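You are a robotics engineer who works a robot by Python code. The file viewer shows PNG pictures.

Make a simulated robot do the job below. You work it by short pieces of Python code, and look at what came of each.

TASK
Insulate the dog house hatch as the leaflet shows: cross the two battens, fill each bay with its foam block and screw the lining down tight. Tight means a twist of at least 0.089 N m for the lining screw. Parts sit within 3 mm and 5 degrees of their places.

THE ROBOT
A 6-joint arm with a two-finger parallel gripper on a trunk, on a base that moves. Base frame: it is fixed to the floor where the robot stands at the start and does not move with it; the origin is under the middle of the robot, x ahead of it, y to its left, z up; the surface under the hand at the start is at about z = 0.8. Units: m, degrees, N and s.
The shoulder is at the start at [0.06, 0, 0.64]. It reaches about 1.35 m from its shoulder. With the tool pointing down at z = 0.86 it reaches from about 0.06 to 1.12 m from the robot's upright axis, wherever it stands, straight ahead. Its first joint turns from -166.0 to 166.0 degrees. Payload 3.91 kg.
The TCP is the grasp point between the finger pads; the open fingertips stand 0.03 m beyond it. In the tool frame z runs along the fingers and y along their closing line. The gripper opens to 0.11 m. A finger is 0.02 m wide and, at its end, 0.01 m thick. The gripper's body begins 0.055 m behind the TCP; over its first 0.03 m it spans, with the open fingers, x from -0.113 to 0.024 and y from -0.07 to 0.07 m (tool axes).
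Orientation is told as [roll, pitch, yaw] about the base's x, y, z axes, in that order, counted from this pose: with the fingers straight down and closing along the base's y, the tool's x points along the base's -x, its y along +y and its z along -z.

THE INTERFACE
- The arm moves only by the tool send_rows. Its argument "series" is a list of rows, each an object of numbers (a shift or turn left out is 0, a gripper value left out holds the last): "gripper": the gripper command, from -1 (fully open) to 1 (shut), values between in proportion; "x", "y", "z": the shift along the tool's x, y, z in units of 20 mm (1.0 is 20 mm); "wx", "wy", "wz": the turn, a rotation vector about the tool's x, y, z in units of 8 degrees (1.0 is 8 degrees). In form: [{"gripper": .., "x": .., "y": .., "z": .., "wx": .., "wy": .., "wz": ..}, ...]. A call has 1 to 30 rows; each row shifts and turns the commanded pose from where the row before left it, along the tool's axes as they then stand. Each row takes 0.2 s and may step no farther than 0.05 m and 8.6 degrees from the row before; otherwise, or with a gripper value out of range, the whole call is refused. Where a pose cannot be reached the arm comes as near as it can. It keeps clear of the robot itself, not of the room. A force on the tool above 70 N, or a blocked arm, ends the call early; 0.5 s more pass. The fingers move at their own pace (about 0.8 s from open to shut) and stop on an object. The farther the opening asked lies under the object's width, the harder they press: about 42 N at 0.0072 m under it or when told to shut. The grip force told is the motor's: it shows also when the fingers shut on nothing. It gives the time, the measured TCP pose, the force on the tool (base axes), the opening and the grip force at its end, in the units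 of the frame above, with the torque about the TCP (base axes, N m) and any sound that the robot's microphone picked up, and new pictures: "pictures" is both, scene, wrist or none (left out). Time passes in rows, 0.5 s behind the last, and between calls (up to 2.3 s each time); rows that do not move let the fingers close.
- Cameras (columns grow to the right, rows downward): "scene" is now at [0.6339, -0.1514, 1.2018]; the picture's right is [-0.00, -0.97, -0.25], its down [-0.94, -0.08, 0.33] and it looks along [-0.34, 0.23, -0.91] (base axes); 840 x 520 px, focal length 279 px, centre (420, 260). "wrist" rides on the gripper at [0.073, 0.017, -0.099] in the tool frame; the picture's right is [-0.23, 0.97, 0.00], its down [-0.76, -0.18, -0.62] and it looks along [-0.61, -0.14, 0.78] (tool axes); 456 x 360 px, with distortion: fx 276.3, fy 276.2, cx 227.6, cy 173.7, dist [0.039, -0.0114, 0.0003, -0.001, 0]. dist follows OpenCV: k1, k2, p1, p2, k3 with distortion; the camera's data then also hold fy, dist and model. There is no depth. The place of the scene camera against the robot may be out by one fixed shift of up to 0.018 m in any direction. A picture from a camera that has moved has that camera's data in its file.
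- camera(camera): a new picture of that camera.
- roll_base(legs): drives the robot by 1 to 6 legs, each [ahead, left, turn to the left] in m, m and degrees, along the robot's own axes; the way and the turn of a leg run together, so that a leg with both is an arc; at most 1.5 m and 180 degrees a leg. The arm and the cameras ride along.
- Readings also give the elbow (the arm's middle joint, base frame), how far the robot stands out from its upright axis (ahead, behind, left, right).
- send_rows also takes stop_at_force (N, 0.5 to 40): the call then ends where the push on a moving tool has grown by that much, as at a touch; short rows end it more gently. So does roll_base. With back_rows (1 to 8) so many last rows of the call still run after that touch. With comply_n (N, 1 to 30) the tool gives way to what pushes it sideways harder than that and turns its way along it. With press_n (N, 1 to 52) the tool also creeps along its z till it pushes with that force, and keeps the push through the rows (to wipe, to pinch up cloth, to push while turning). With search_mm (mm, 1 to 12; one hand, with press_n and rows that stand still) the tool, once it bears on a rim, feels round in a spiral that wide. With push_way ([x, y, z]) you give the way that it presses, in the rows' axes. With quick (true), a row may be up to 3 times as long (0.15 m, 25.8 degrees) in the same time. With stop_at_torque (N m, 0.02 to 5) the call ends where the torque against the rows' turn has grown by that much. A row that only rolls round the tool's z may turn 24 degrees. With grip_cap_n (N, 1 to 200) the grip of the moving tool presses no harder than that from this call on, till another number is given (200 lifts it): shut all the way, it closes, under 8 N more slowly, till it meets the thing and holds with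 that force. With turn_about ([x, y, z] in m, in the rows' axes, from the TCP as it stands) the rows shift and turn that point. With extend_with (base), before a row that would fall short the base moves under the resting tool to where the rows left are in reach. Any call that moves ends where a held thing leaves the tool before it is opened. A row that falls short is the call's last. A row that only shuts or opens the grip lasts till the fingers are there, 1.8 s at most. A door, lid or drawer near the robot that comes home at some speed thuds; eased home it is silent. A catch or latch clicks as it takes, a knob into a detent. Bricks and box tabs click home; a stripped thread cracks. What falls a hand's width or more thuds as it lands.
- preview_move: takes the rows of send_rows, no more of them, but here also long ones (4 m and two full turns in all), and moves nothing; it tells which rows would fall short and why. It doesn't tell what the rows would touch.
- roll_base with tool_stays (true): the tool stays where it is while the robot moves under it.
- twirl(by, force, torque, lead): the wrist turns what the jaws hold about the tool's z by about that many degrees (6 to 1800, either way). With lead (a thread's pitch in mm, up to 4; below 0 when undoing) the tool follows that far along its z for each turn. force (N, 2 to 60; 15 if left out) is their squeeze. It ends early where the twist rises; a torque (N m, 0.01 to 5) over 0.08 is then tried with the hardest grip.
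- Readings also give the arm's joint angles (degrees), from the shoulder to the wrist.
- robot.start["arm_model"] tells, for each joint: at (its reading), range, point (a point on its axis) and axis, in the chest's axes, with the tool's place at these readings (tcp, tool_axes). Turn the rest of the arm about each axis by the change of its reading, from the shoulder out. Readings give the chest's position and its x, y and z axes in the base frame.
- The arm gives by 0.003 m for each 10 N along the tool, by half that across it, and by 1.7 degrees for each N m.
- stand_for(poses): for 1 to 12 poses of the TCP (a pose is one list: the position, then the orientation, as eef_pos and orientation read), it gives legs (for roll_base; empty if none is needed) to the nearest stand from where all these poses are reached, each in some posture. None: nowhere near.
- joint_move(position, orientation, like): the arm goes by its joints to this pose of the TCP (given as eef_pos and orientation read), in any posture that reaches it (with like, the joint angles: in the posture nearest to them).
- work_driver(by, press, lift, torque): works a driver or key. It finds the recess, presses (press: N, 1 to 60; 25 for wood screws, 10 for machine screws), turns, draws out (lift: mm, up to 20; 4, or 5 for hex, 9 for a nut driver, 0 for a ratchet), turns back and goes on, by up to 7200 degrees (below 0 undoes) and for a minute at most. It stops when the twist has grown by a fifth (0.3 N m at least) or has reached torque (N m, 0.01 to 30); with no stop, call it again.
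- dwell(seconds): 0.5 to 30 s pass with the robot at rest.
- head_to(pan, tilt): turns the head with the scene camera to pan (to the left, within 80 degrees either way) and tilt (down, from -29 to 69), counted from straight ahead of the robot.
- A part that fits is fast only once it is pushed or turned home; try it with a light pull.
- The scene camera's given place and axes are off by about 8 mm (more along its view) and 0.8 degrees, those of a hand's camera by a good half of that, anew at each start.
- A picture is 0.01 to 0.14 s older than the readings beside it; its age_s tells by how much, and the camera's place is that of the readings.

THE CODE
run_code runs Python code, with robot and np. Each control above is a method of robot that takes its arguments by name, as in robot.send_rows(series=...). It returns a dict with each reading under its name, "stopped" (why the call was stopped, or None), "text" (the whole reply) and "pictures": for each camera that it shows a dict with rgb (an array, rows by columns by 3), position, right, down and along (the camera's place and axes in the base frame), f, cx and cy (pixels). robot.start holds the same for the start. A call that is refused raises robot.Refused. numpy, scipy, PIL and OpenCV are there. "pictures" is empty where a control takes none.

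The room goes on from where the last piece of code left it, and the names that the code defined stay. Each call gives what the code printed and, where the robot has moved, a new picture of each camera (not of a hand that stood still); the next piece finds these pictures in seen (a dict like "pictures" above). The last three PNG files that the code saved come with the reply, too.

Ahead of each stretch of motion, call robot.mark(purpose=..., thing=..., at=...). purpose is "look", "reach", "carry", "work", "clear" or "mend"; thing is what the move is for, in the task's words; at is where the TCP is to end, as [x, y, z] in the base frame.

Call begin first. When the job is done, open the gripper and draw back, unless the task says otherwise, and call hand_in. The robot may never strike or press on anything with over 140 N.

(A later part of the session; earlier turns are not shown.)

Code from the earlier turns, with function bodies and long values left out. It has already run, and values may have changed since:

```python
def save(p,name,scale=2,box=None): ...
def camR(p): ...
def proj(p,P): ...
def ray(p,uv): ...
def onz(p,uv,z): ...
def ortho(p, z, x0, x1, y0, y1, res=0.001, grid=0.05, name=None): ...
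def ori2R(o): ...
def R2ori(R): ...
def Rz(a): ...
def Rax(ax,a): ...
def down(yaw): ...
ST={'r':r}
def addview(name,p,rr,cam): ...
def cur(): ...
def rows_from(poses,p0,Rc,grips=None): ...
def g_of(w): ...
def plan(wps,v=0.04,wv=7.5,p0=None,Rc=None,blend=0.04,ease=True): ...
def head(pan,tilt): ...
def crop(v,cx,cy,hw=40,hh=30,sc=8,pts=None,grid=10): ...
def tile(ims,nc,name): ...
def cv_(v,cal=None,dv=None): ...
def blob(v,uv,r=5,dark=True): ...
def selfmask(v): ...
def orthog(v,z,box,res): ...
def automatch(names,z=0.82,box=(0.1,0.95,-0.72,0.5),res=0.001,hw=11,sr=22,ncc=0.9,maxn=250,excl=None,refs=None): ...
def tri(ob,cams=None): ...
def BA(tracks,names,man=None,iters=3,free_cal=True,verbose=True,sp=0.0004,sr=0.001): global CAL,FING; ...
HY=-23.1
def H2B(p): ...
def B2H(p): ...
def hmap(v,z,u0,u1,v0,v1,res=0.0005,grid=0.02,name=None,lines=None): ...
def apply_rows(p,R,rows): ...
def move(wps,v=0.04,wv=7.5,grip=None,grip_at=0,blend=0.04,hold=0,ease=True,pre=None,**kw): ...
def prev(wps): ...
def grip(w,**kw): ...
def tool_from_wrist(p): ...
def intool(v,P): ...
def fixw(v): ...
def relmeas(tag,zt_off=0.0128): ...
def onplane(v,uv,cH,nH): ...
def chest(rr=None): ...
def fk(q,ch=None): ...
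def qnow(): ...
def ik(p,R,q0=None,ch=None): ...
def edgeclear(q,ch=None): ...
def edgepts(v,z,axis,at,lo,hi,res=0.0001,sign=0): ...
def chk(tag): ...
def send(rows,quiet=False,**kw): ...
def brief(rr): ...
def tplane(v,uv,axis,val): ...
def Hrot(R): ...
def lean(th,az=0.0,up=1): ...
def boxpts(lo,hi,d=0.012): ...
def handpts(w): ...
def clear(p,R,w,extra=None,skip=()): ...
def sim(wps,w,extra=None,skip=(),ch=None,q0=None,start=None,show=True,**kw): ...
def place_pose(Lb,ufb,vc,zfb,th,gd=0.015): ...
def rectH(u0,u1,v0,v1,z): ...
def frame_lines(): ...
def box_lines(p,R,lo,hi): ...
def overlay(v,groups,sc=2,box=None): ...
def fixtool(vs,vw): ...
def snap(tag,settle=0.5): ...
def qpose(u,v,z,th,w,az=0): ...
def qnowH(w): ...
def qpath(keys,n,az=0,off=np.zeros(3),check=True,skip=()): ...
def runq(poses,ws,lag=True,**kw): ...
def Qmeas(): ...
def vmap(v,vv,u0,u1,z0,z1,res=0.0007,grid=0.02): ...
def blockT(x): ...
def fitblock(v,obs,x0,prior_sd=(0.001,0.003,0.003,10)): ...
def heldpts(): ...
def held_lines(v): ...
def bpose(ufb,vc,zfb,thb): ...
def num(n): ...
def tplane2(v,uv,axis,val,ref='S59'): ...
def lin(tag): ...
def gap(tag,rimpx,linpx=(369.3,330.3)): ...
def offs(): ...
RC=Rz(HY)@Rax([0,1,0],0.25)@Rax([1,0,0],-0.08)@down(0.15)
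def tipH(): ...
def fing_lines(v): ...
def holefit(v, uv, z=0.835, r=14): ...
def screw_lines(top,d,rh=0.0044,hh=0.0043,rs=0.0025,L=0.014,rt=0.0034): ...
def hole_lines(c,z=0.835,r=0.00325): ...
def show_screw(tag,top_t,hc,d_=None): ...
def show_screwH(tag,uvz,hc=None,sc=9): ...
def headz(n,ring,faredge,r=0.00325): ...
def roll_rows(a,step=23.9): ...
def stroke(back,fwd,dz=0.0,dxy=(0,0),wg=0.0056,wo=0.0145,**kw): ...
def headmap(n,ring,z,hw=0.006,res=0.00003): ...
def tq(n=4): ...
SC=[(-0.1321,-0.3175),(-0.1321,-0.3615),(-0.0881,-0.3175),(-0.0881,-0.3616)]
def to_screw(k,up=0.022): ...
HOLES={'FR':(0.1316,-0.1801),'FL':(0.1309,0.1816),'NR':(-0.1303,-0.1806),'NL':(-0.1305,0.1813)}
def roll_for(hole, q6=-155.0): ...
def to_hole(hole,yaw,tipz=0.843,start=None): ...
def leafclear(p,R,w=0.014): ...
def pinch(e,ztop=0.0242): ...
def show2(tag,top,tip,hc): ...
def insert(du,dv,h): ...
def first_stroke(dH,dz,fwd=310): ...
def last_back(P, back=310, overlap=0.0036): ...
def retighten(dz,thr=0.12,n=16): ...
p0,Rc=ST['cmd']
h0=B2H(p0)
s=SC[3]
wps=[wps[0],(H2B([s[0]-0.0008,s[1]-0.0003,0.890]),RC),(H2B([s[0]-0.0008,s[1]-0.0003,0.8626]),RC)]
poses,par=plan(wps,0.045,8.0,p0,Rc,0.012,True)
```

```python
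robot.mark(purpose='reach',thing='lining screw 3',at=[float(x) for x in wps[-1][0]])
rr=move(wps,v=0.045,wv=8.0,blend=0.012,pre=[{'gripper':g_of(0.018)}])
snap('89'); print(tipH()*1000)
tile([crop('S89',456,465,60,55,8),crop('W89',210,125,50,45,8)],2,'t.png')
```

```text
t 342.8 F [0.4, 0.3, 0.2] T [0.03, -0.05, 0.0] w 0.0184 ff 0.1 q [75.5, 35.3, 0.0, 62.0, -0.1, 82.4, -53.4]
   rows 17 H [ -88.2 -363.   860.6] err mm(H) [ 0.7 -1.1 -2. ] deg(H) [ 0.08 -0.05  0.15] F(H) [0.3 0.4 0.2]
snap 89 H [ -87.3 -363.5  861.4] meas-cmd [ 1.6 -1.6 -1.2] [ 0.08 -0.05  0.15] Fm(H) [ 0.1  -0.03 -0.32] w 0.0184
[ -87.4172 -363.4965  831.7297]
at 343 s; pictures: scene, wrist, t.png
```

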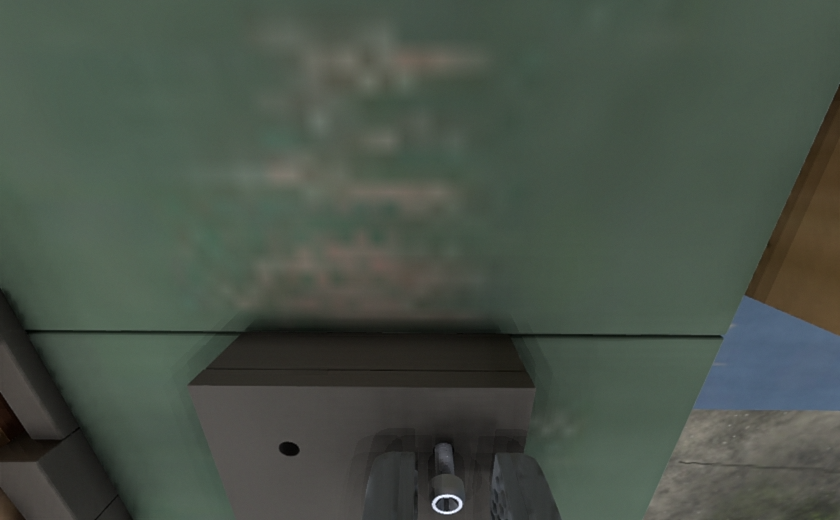

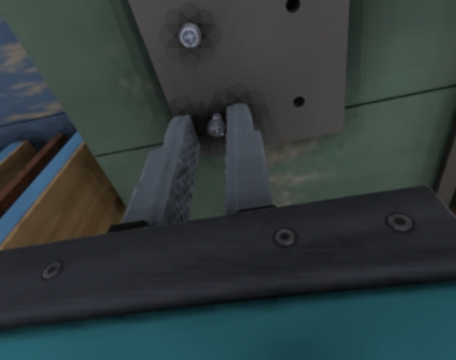

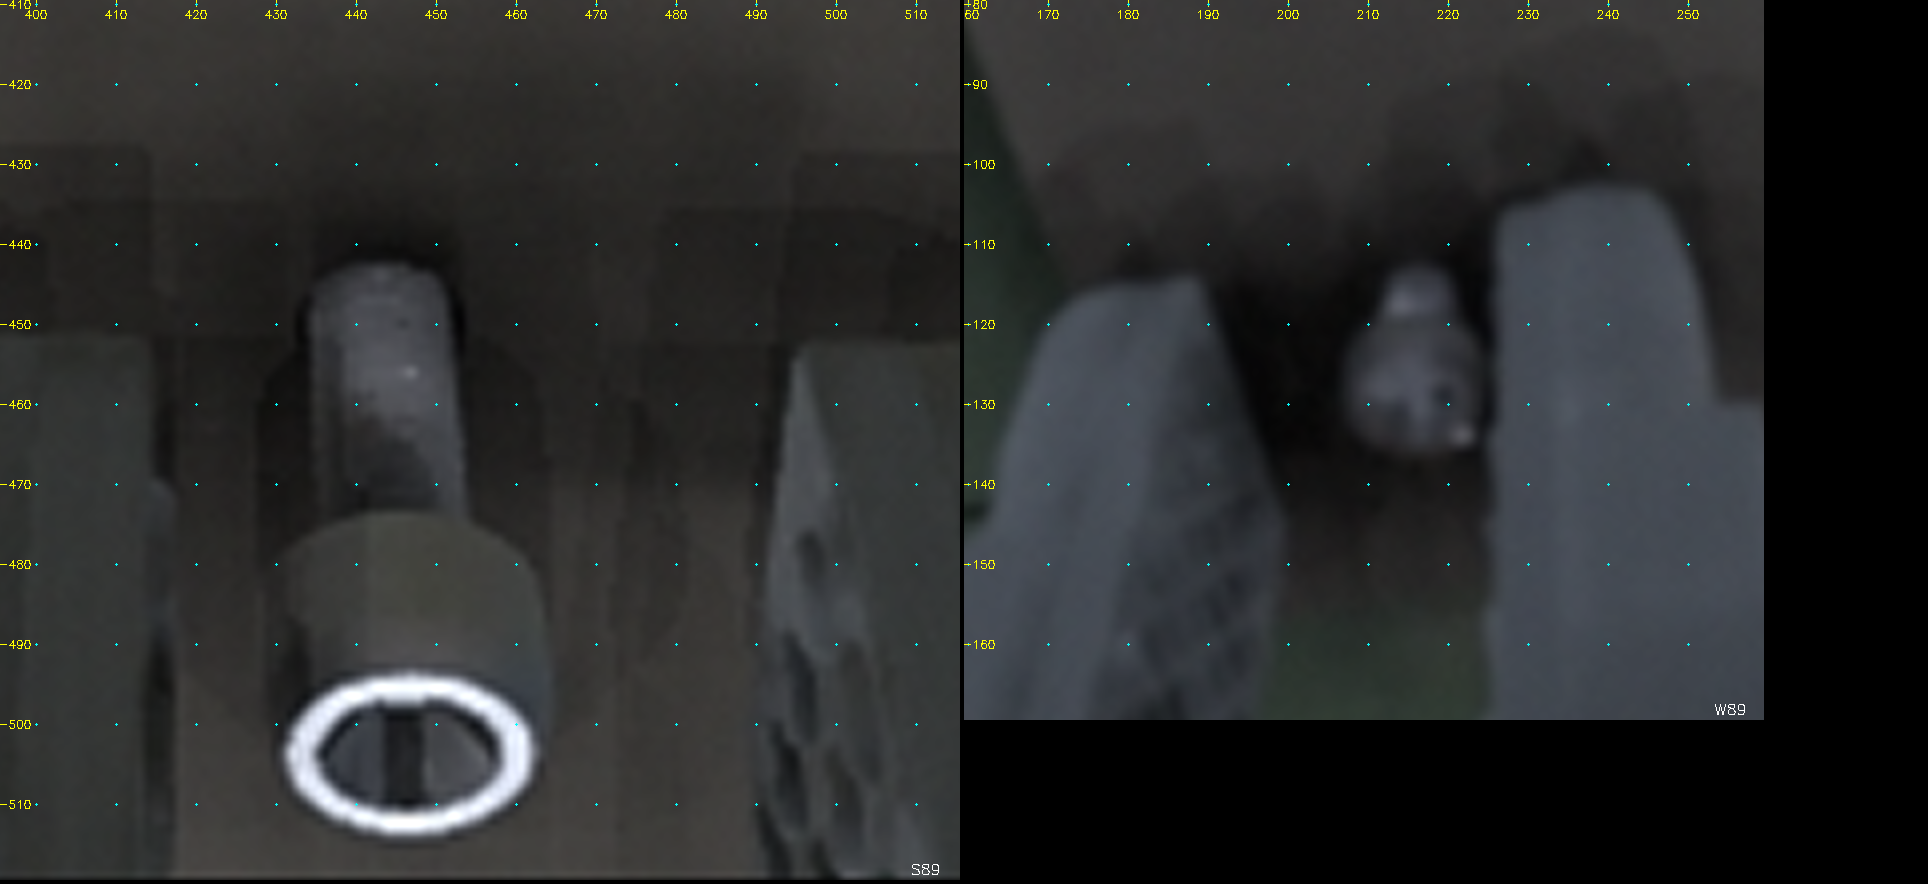

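```python
P=tri({'S89':(446.8,503.7),'W89':(215.7,130.7)}); e=intool('S89',P); print(e*1000)
rr=pinch(e*np.array([0.8,0.8,1]),ztop=e[2])
assert 0.0068<rr['gripper_width']<0.009, rr['gripper_width']
yw=roll_for('FR')[0]
wps=to_hole('FR',yw,0.8425)
p0,Rc=ST['cmd']; poses,par=plan(wps,0.04,8.0,p0,Rc,0.015,True); print(min(leafclear(p,R)[0] for p,R in poses)); q=sim(wps,0.008,v=0.04,wv=8.0,blend=0.015)
robot.mark(purpose='carry',thing='lining screw 3',at=[float(x) for x in H2B([*HOLES['FR'],0.871])])
rr=move(wps,v=0.04,wv=8.0,blend=0.015)
snap('90'); print(tipH()*1000)
tile([crop('S90',420,450,70,70,7),crop('W90',210,115,50,50,9)],2,'t.png')
```

```text
[ 0.1624  2.0059 24.0242]
t 344.7 F [-0.4, 0.3, 1.0] T [0.01, -0.02, 0.0] w 0.0082 ff 24.6 q [75.4, 35.3, 0.0, 62.0, -0.2, 82.6, -53.3]
   > mean force: [0.01, 0.18, 0.33]
0.1115151677151827
rows 18 max joint step 6.8 q end [  58.   39.   53.   -0.   87. -155.] min|q5| 84.0 edge 0.249 [((18.9, 3.0), ('finger', 'rimF')), ((19.0, 3.0), ('finger', 'rimR')), ((19.9, 3.0), ('finger', 'lid'))]
t 348.9 F [0.0, 0.0, -0.2] T [0.01, 0.03, 0.0] w 0.0082 ff 24.2 q [58.2, 39.0, 0.0, 53.1, -0.1, 87.5, -155.1]
   rows 18 H [ 132.5 -180.8  886. ] err mm(H) [ 0.9 -0.7  1. ] deg(H) [ 0.03 -0.16  0.1 ] F(H) [ 0.   0.  -0.2]
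snap 90 H [ 133.  -180.7  884.3] meas-cmd [ 1.4 -0.6 -0.7] [ 0.07 -0.03 -0.  ] Fm(H) [0.41 0.15 0.05] w 0.0082
[ 132.9204 -180.68    854.5605]
at 349 s; pictures: scene, wrist, t.png
```

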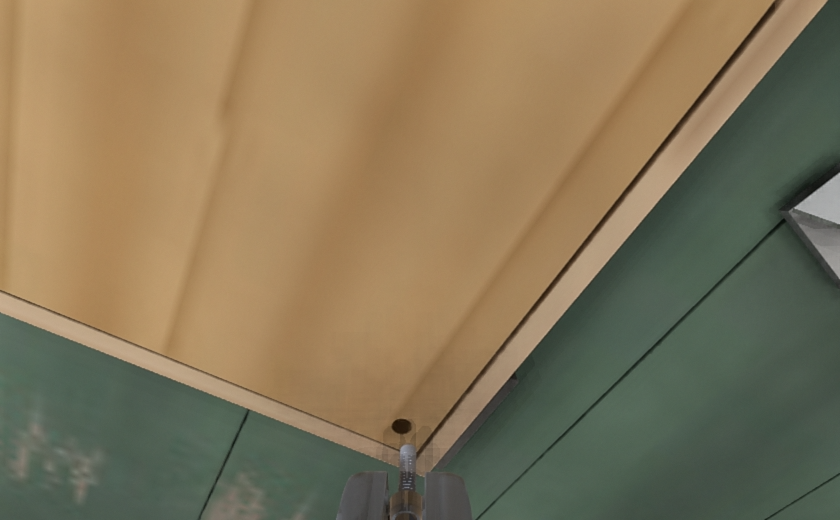

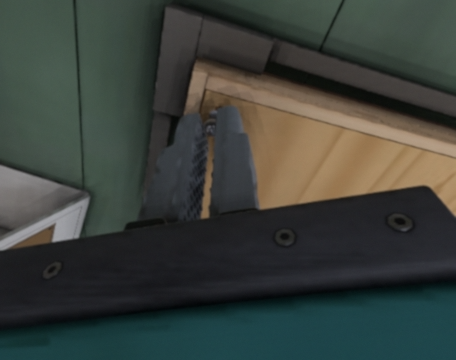

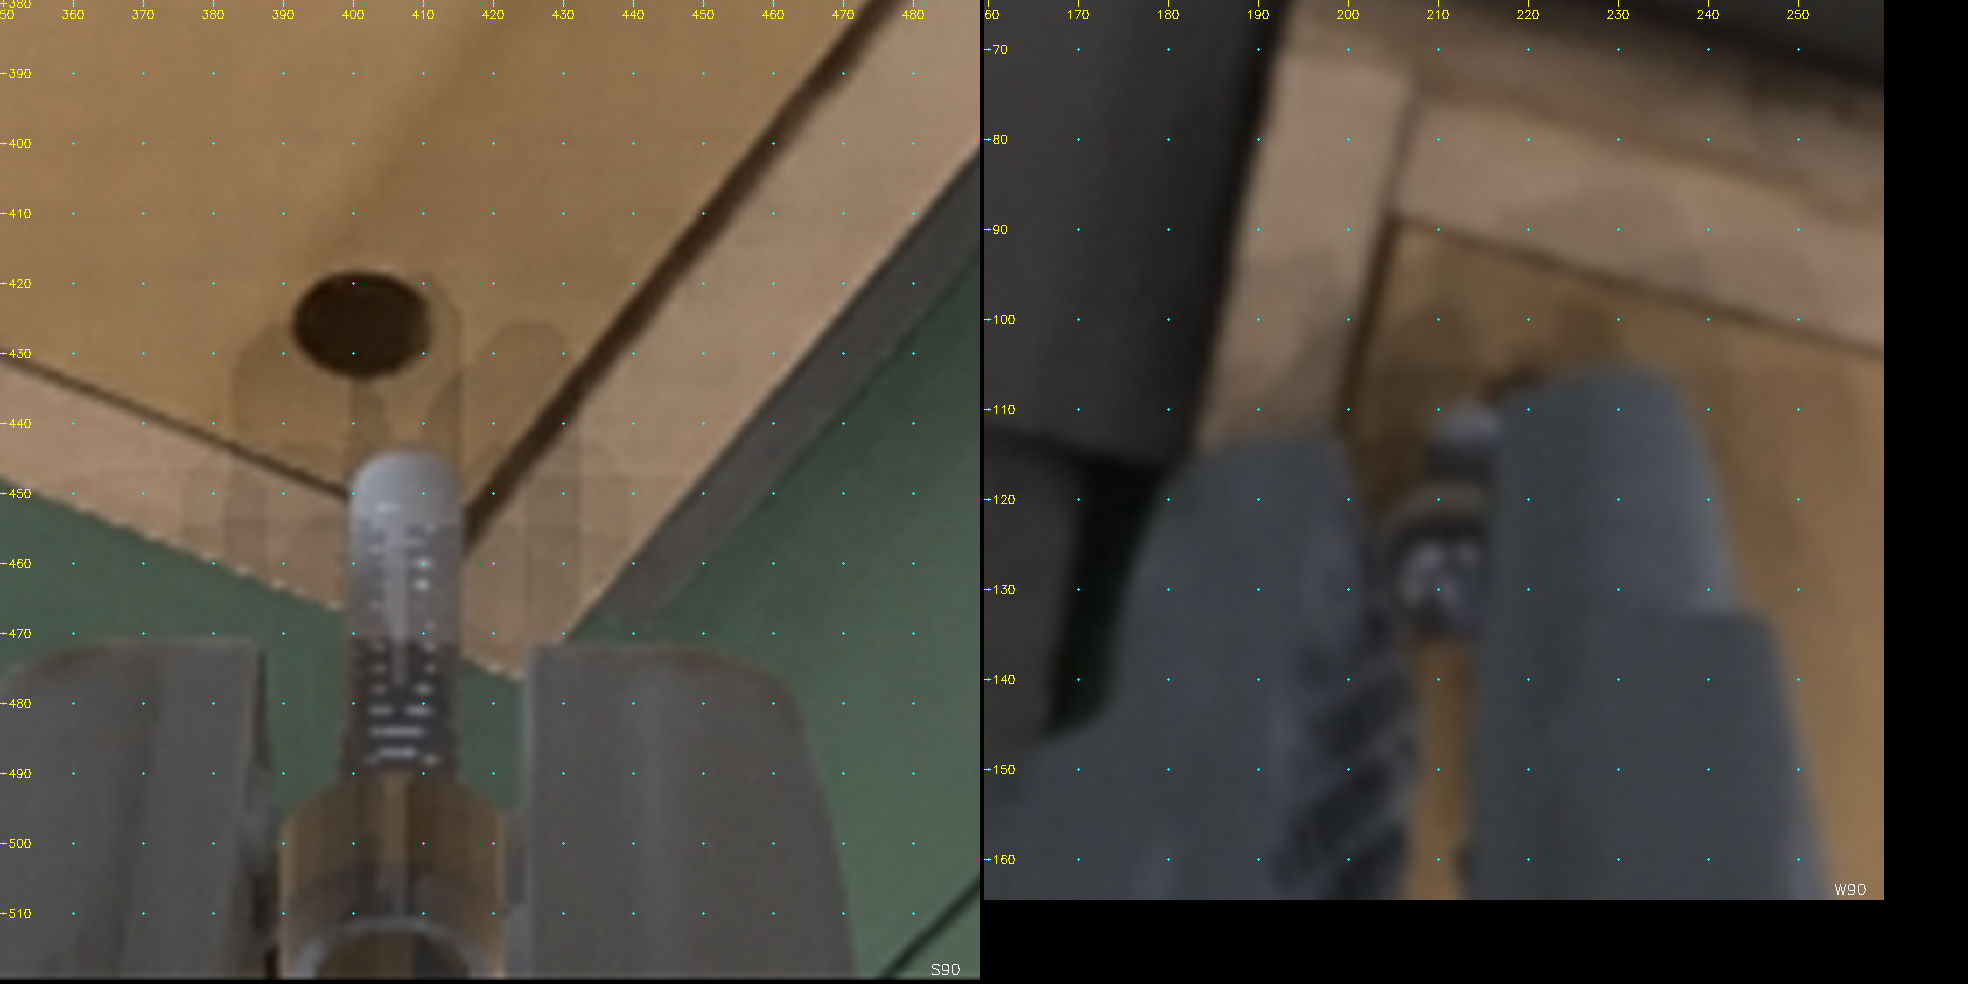

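```python
hf=holefit('S90',(401,426),r=12); print(hf)
Ptip=tri({'S90':(407.7,448.5),'W90':(213.8,113.2)}); Ptop=tri({'S90':(405.5,519.3),'W90':(211.0,130)})
print('tip',B2H(Ptip)*1000,intool('S90',Ptip)*1000,'top',B2H(Ptop)*1000,intool('S90',Ptop)*1000)
show2('90',Ptop,Ptip,hf[0]/1000)
tile([hmap('S90',0.835,0.115,0.155,-0.205,-0.160,0.00006,0.005),hmap('W90',0.835,0.115,0.155,-0.205,-0.160,0.00006,0.005)],2,'t2.png')
```

```text
(array([ 130.4 , -181.22]), np.float64(6.76), 0.047, 42, (np.float64(400.9), np.float64(425.93)))
tip [ 133.1026 -181.5242  841.3946] [ 0.8479  0.2098 42.8653] top [ 133.569  -181.1851  859.6193] [ 0.7495 -0.2994 24.6388]
at 349 s; pictures: t.png, t2.png
```

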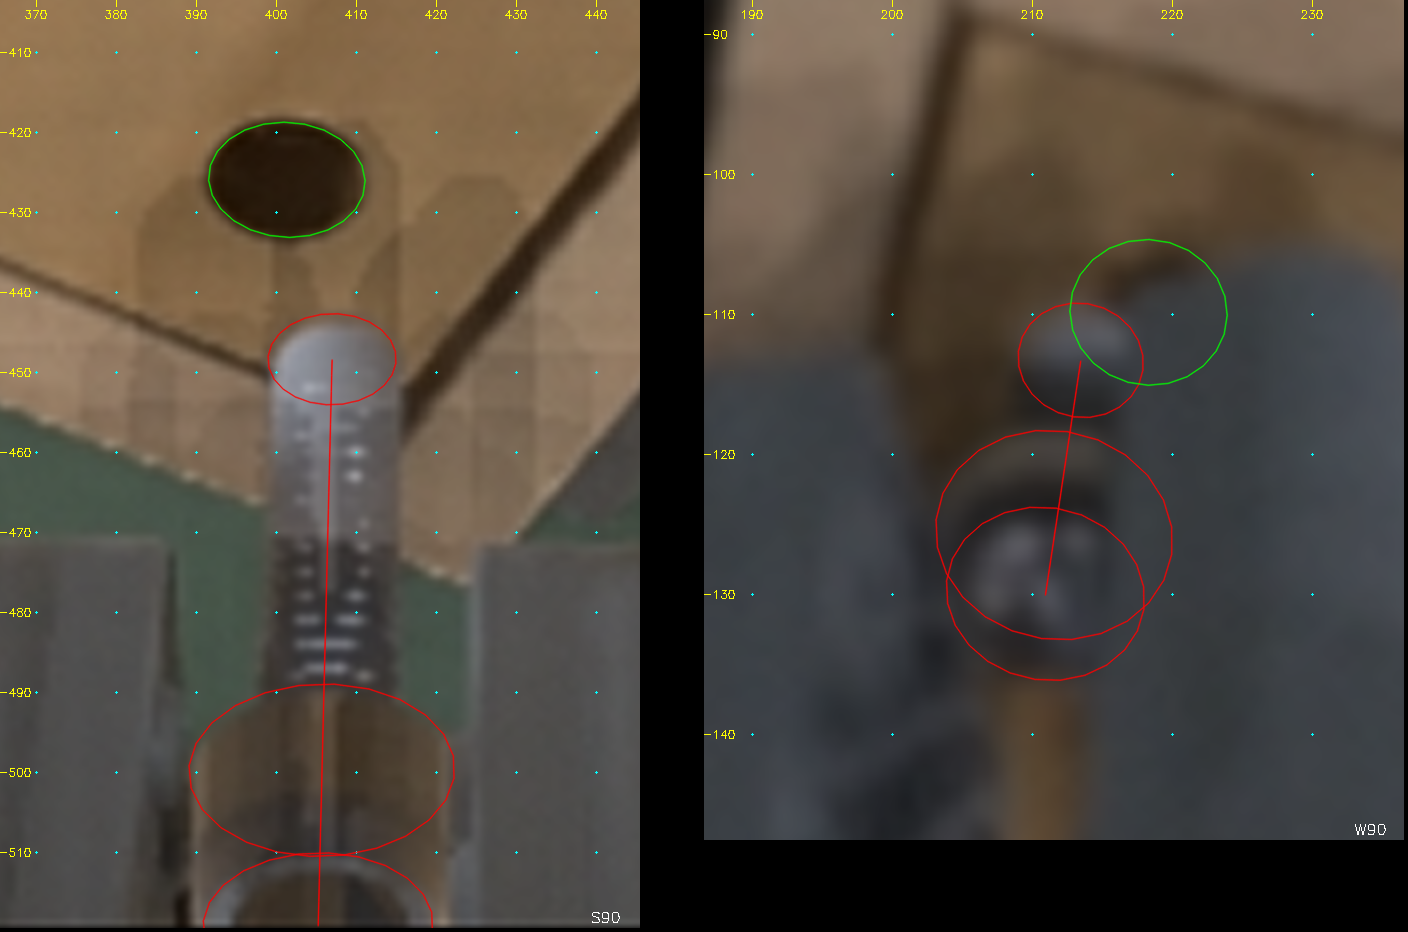

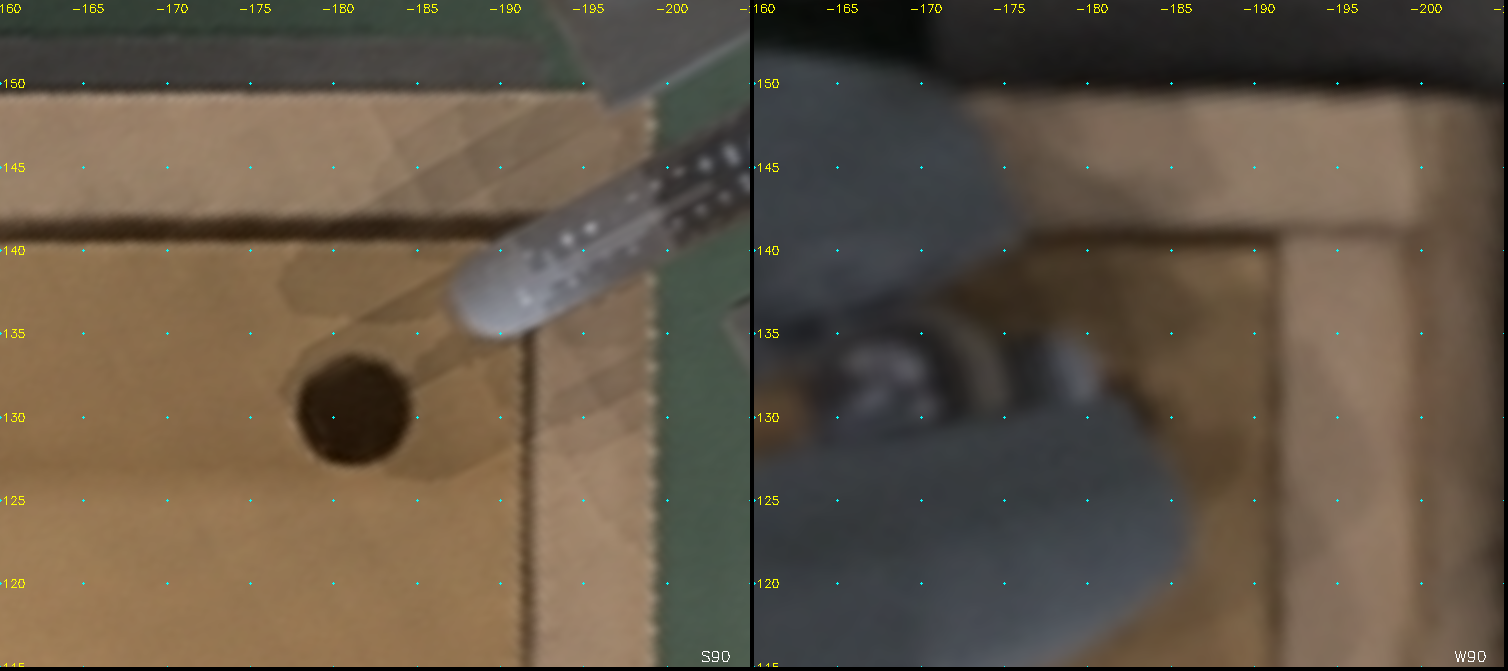

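```python
rr=insert(-2.4,0.7,6.4)
snap('91'); print(tipH()*1000)
tile([crop('S91',405,465,60,55,8),crop('W91',210,125,50,45,8)],2,'t.png')
```

```text
t 351.9 F [1.7, 0.0, -0.4] T [-0.01, 0.01, -0.01] w 0.0082 ff 24.2 q [58.2, 38.7, 0.0, 55.2, 0.0, 85.9, -155.2]
   > stopped in row 10: the force on the tool changed by as much as was asked; the commanded pose now lies on the row's line, as far along as the tool got
snap 91 H [ 130.4 -180.   871.2] meas-cmd [ 1.2 -0.6 -1.4] [ 0.12 -0.11 -0.  ] Fm(H) [ 0.32  1.27 -0.47] w 0.0082
[ 130.3397 -179.9563  841.4732]
at 352 s; pictures: scene, wrist, t.png
```

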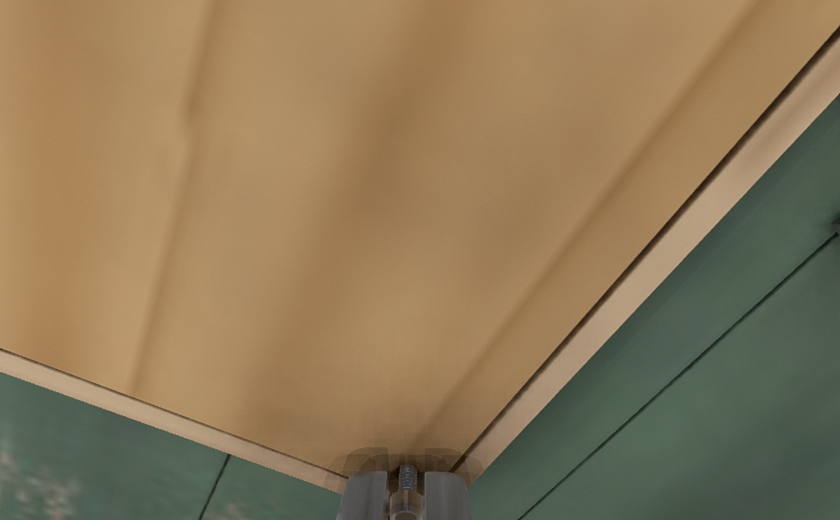

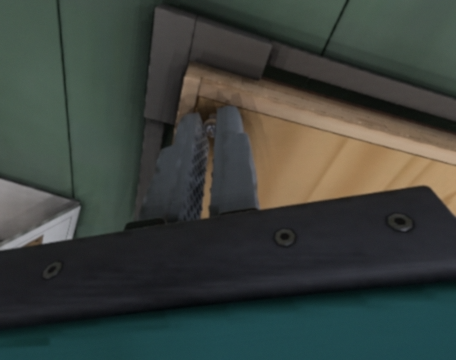

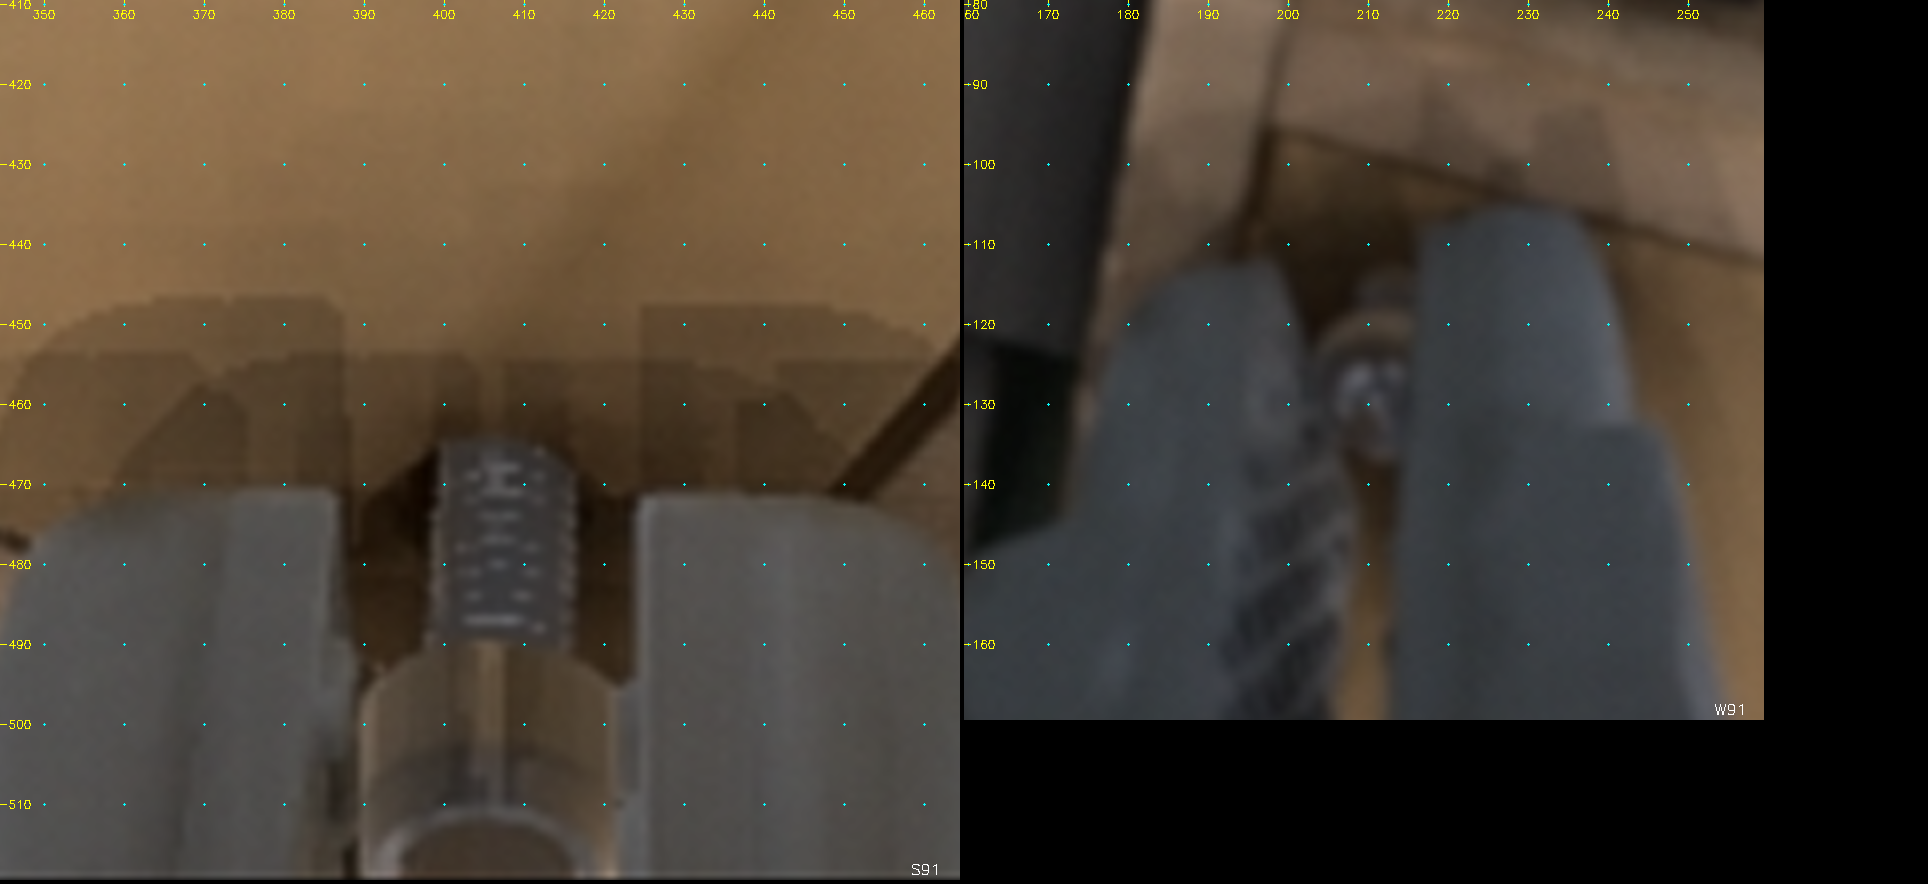

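```python
robot.mark(purpose='work',thing='lining screw 3',at=[float(x) for x in H2B([0.1305,-0.1804,0.8654])])
rr=send(first_stroke((0.2,0.0),0.0009))
rr=send(stroke(310,310,0.0014))
snap('92'); print(tipH()*1000,np.degrees(ST['meas'][1][:,2]@Rz(HY))[:2])
tile([crop('S92',400,465,70,55,7),crop('W92',210,125,50,45,8)],2,'t.png')
```

```text
t 356.3 F [-0.1, 0.1, -0.6] T [0.01, 0.0, 0.03] w 0.0142 ff 0.0 q [58.2, 38.7, 0.0, 55.1, 0.0, 85.8, 154.8]
   > mean force: [-1.08, 0.73, -1.11]
t 363.3 F [0.6, -0.3, -0.2] T [-0.01, 0.05, -0.02] w 0.0146 ff 0.0 q [58.2, 38.7, 0.0, 55.4, -0.2, 85.6, 154.9]
   > mean force: [-0.29, 0.24, -1.97]
snap 92 H [ 130.2 -180.7  869. ] meas-cmd [ 0.8 -1.3 -1.3] [-0.08 -0.02 -0.  ] Fm(H) [0.08 0.26 0.01] w 0.0146
[ 130.0731 -180.7609  839.3345] [-0.2334 -0.1598]
at 364 s; pictures: scene, wrist, t.png
```

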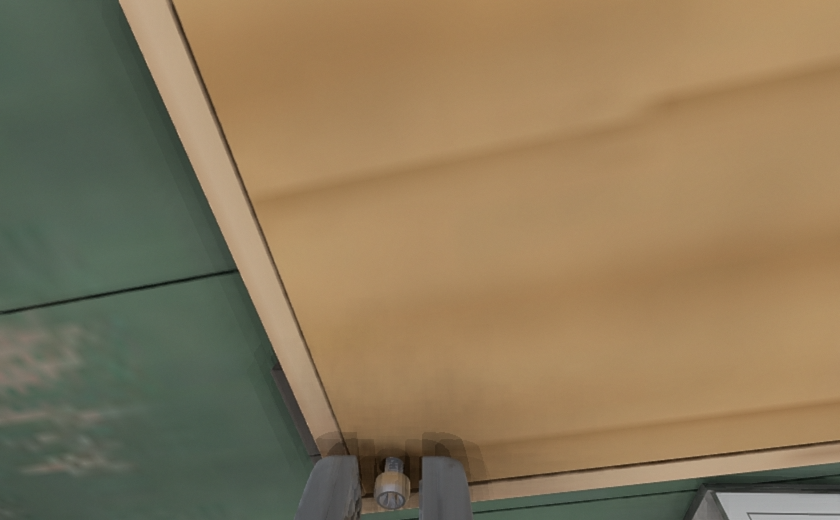

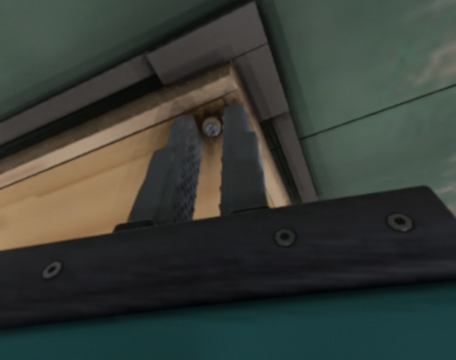

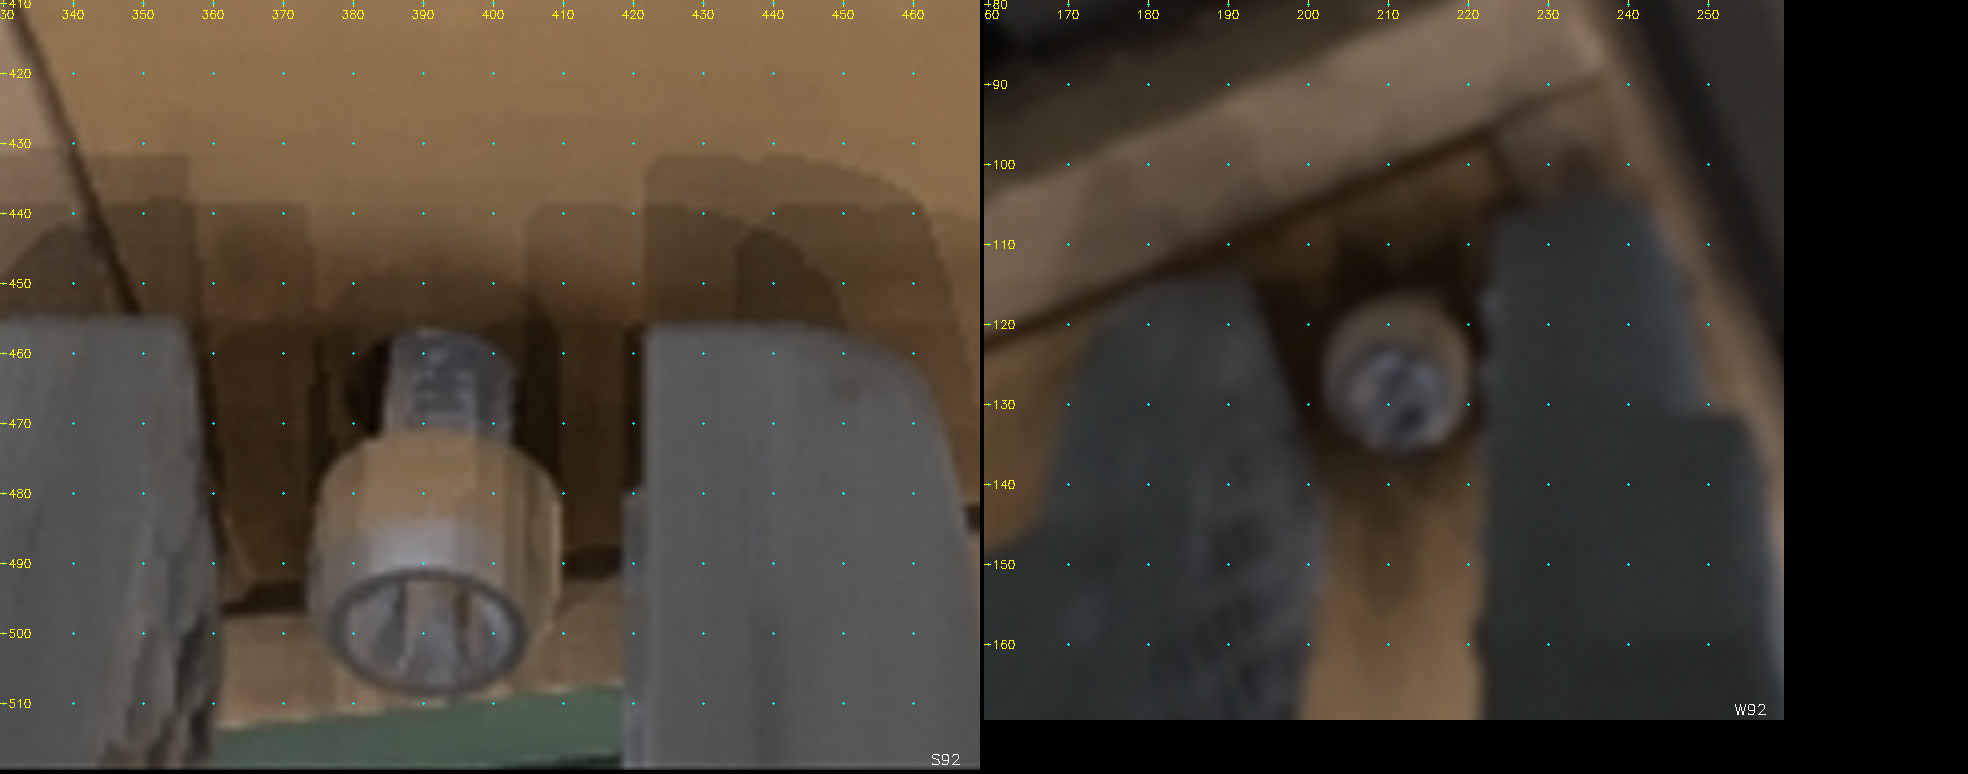

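```python
P=tri({'S92':(390.8,499.8),'W92':(211.3,129.5)}); e=intool('S92',P); print(B2H(P)*1000,e*1000)
dz1=max(0.0,e[2]-0.0255+0.0007); print(dz1)
p0,Rc=ST['cmd']; dl=(0.6*(ST['meas'][1]@np.array([e[0],e[1],0])))@(Rc@Rz(-310))
rr=send(stroke(310,310,dz1,dl[:2]))
rr=send(stroke(310,310,0.0012))
snap('93'); print(tipH()*1000,np.degrees(ST['meas'][1][:,2]@Rz(HY))[:2])
tile([crop('S93',400,465,70,55,7),crop('W93',210,125,50,45,8)],2,'t.png')
```

```text
[ 130.7085 -180.3508  843.4886] [ 0.5346 -0.5055 25.5422]
0.0007421910309793862
t 370.7 F [0.7, 0.9, 0.6] T [-0.01, 0.0, -0.01] w 0.0147 ff 0.0 q [58.2, 38.6, 0.0, 55.7, 0.0, 85.3, 154.9]
   > mean force: [0.17, -0.7, -1.55]
t 377.7 F [-0.1, 0.2, 0.0] T [-0.06, 0.02, 0.03] w 0.0146 ff 0.0 q [58.3, 38.7, 0.0, 55.5, 0.2, 85.5, 154.9]
   > mean force: [-0.49, -0.63, -1.71]
snap 93 H [ 131.  -180.1  867.4] meas-cmd [ 1.2 -0.9 -0.9] [ 0.28 -0.29 -0.1 ] Fm(H) [ 0.44 -0.29  0.09] w 0.0146
[ 131.0197 -179.9709  837.7211] [0.0371 0.1965]
at 378 s; pictures: scene, wrist, t.png
```

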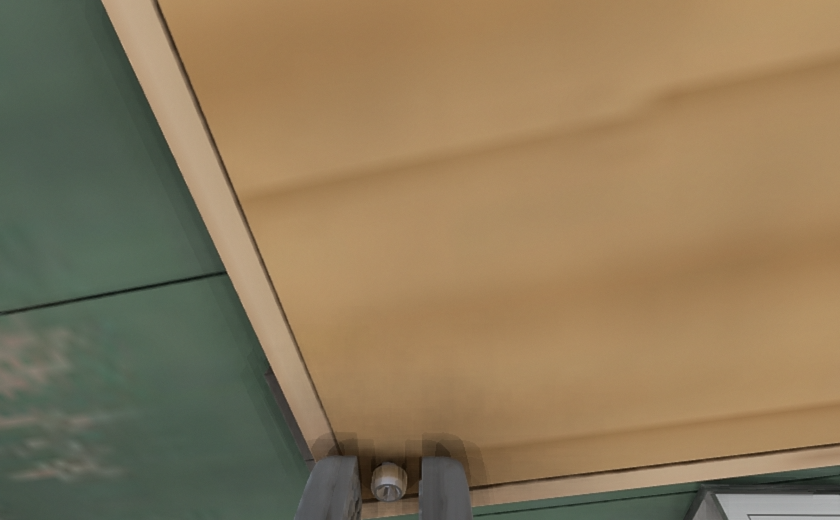

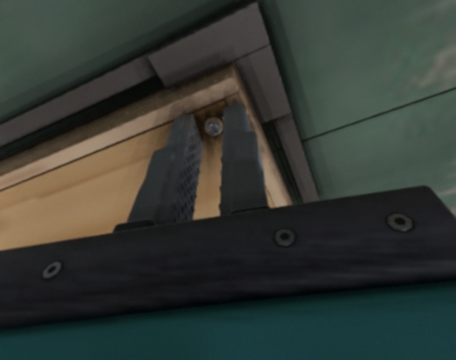

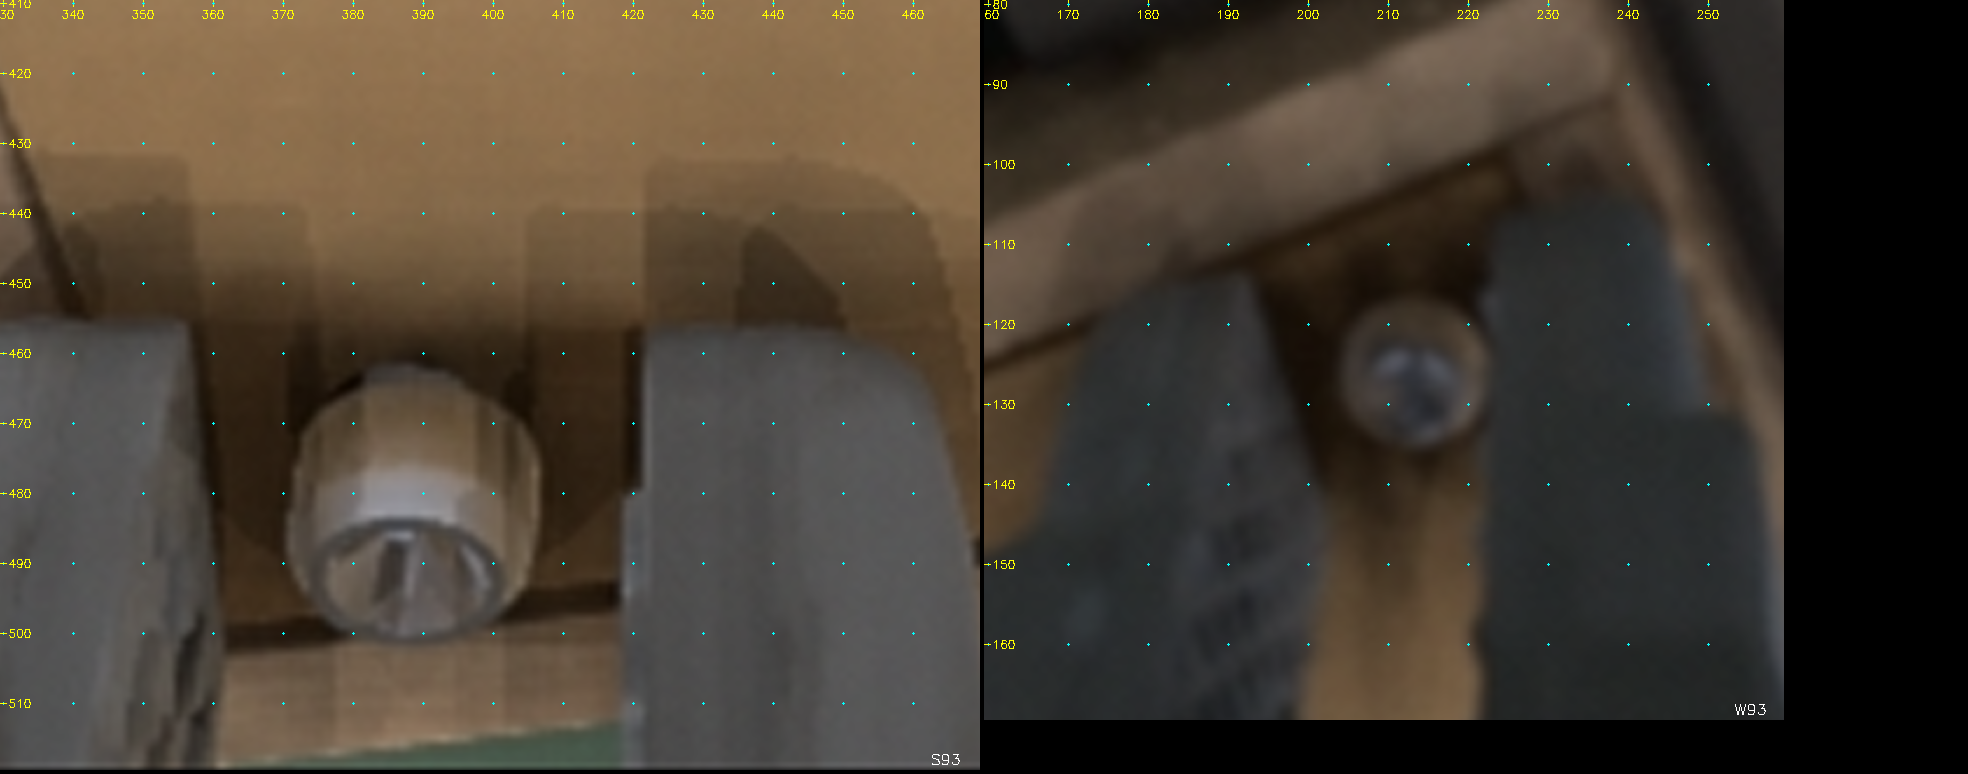

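```python
P=tri({'S93':(388,492.4),'W93':(213.5,128.8)}); e=intool('S93',P); print(B2H(P)*1000,e*1000)
rem=(B2H(P)[2]-0.8392)/0.0016*360; print('remaining deg',rem)
fast=max(0,min(238,rem-60))
rr=send(last_back(P,overlap=0.0033)+[{'gripper':1.0},{'z':0.35*fast/360*0.0016/0.02}]+roll_rows(fast)+[{'z':0.35*fast/360*0.0016/0.02}])
n=int((318-fast)/6)
rr=send([{'wz':6/8,'z':0.4*6/360*0.0016/0.02}]*n,stop_at_torque=0.12)
snap('94'); print(tipH()*1000,np.degrees(ST['meas'][1][:,2]@Rz(HY))[:2], ST['r']['wrist_torque'])
tile([crop('S94',400,465,70,55,7),crop('W94',210,125,50,45,8)],2,'t.png')
```

```text
[ 130.7457 -180.2953  840.2139] [-0.209   0.3609 27.206 ]
remaining deg 228.12891169791126
t 384.2 F [1.5, 2.1, 0.2] T [0.0, -0.04, 0.01] w 0.0074 ff 42.0 q [58.3, 38.7, 0.0, 55.7, 0.1, 85.3, 12.8]
t 387.3 F [-1.8, 2.2, 0.2] T [0.05, -0.02, 0.04] w 0.0074 ff 41.8 q [58.2, 39.0, 0.0, 55.2, -0.1, 86.0, 73.3]
   > stopped in row 11: the torque grew by the amount asked; the commanded pose is now the measured one
snap 94 H [ 131.7 -180.2  865.7] meas-cmd [ 1.  -0.1 -0.5] [ 0.  -0.   0.1] Fm(H) [-1.39  1.62  0.1 ] w 0.0074
[ 131.3986 -180.1565  836.0349] [-0.5053  0.0682] [0.07, 0.06, 0.01]
at 388 s; pictures: scene, wrist, t.png
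```

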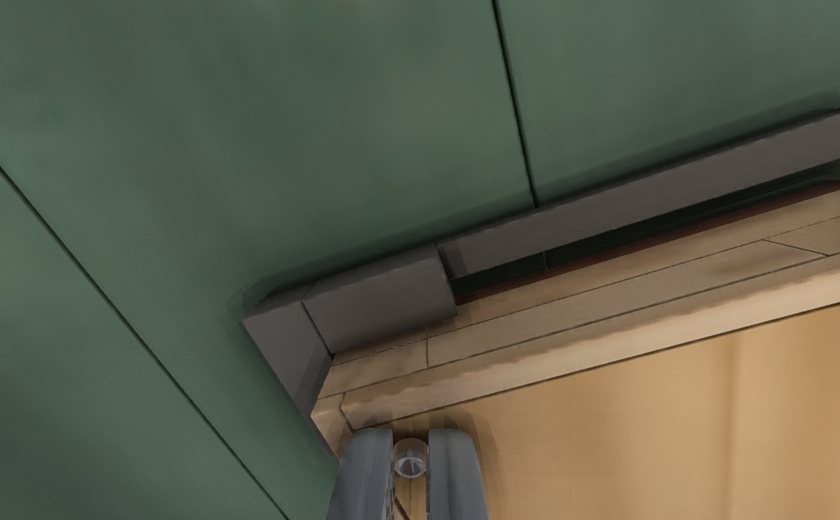

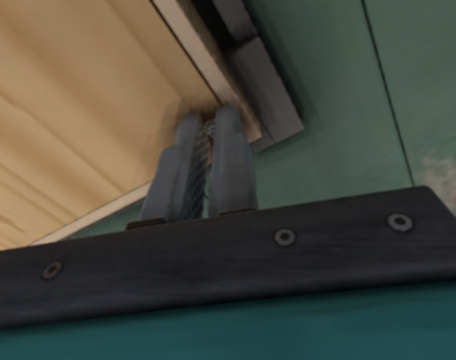

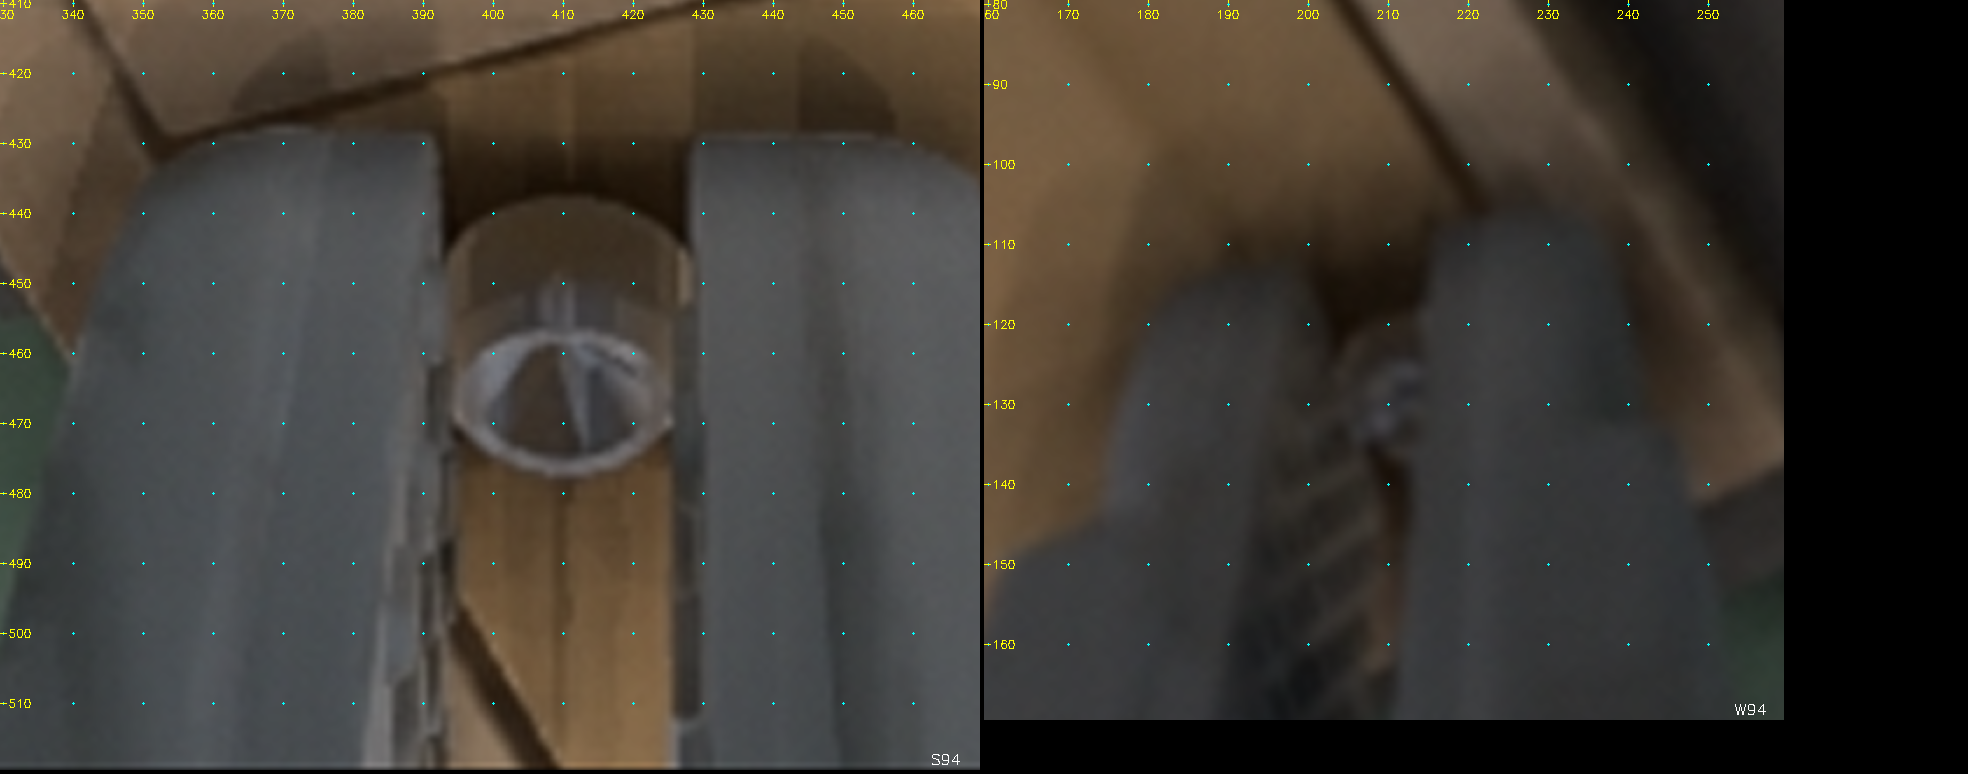

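```python
rr=send([{'wz':3/8}]*6)
p0,Rc=ST['cmd']; h0=B2H(p0); s=SC[1]
wps=[(H2B([h0[0],h0[1],h0[2]+0.024]),Rc),(H2B([s[0]-0.0012,s[1]+0.0010,0.890]),RC),(H2B([s[0]-0.0012,s[1]+0.0010,0.8626]),RC)]
q=sim(wps,0.018,v=0.045,wv=8.0,blend=0.012)
poses,par=plan(wps,0.045,8.0,p0,Rc,0.012,True); print(min(leafclear(p,R)[0] for p,R in poses))
```

```text
t 389.4 F [-1.1, -0.1, 1.6] T [0.02, -0.01, 0.07] w 0.0075 ff 42.0 q [58.2, 38.9, 0.0, 55.4, 0.0, 85.6, 90.7]
rows 19 max joint step 9.0 q end [ 78.  32.  68.  -0.  80. -55.] min|q5| 80.0 edge 0.25 [((8.5, 3.0), ('finger', 'screws')), ((18.8, 0.99), ('finger', 'rimF')), ((18.8, 0.99), ('finger', 'rimR')), ((19.9, 0.99), ('finger', 'lid'))]
0.08826889275432544
at 389 s; pictures: scene, wrist
```

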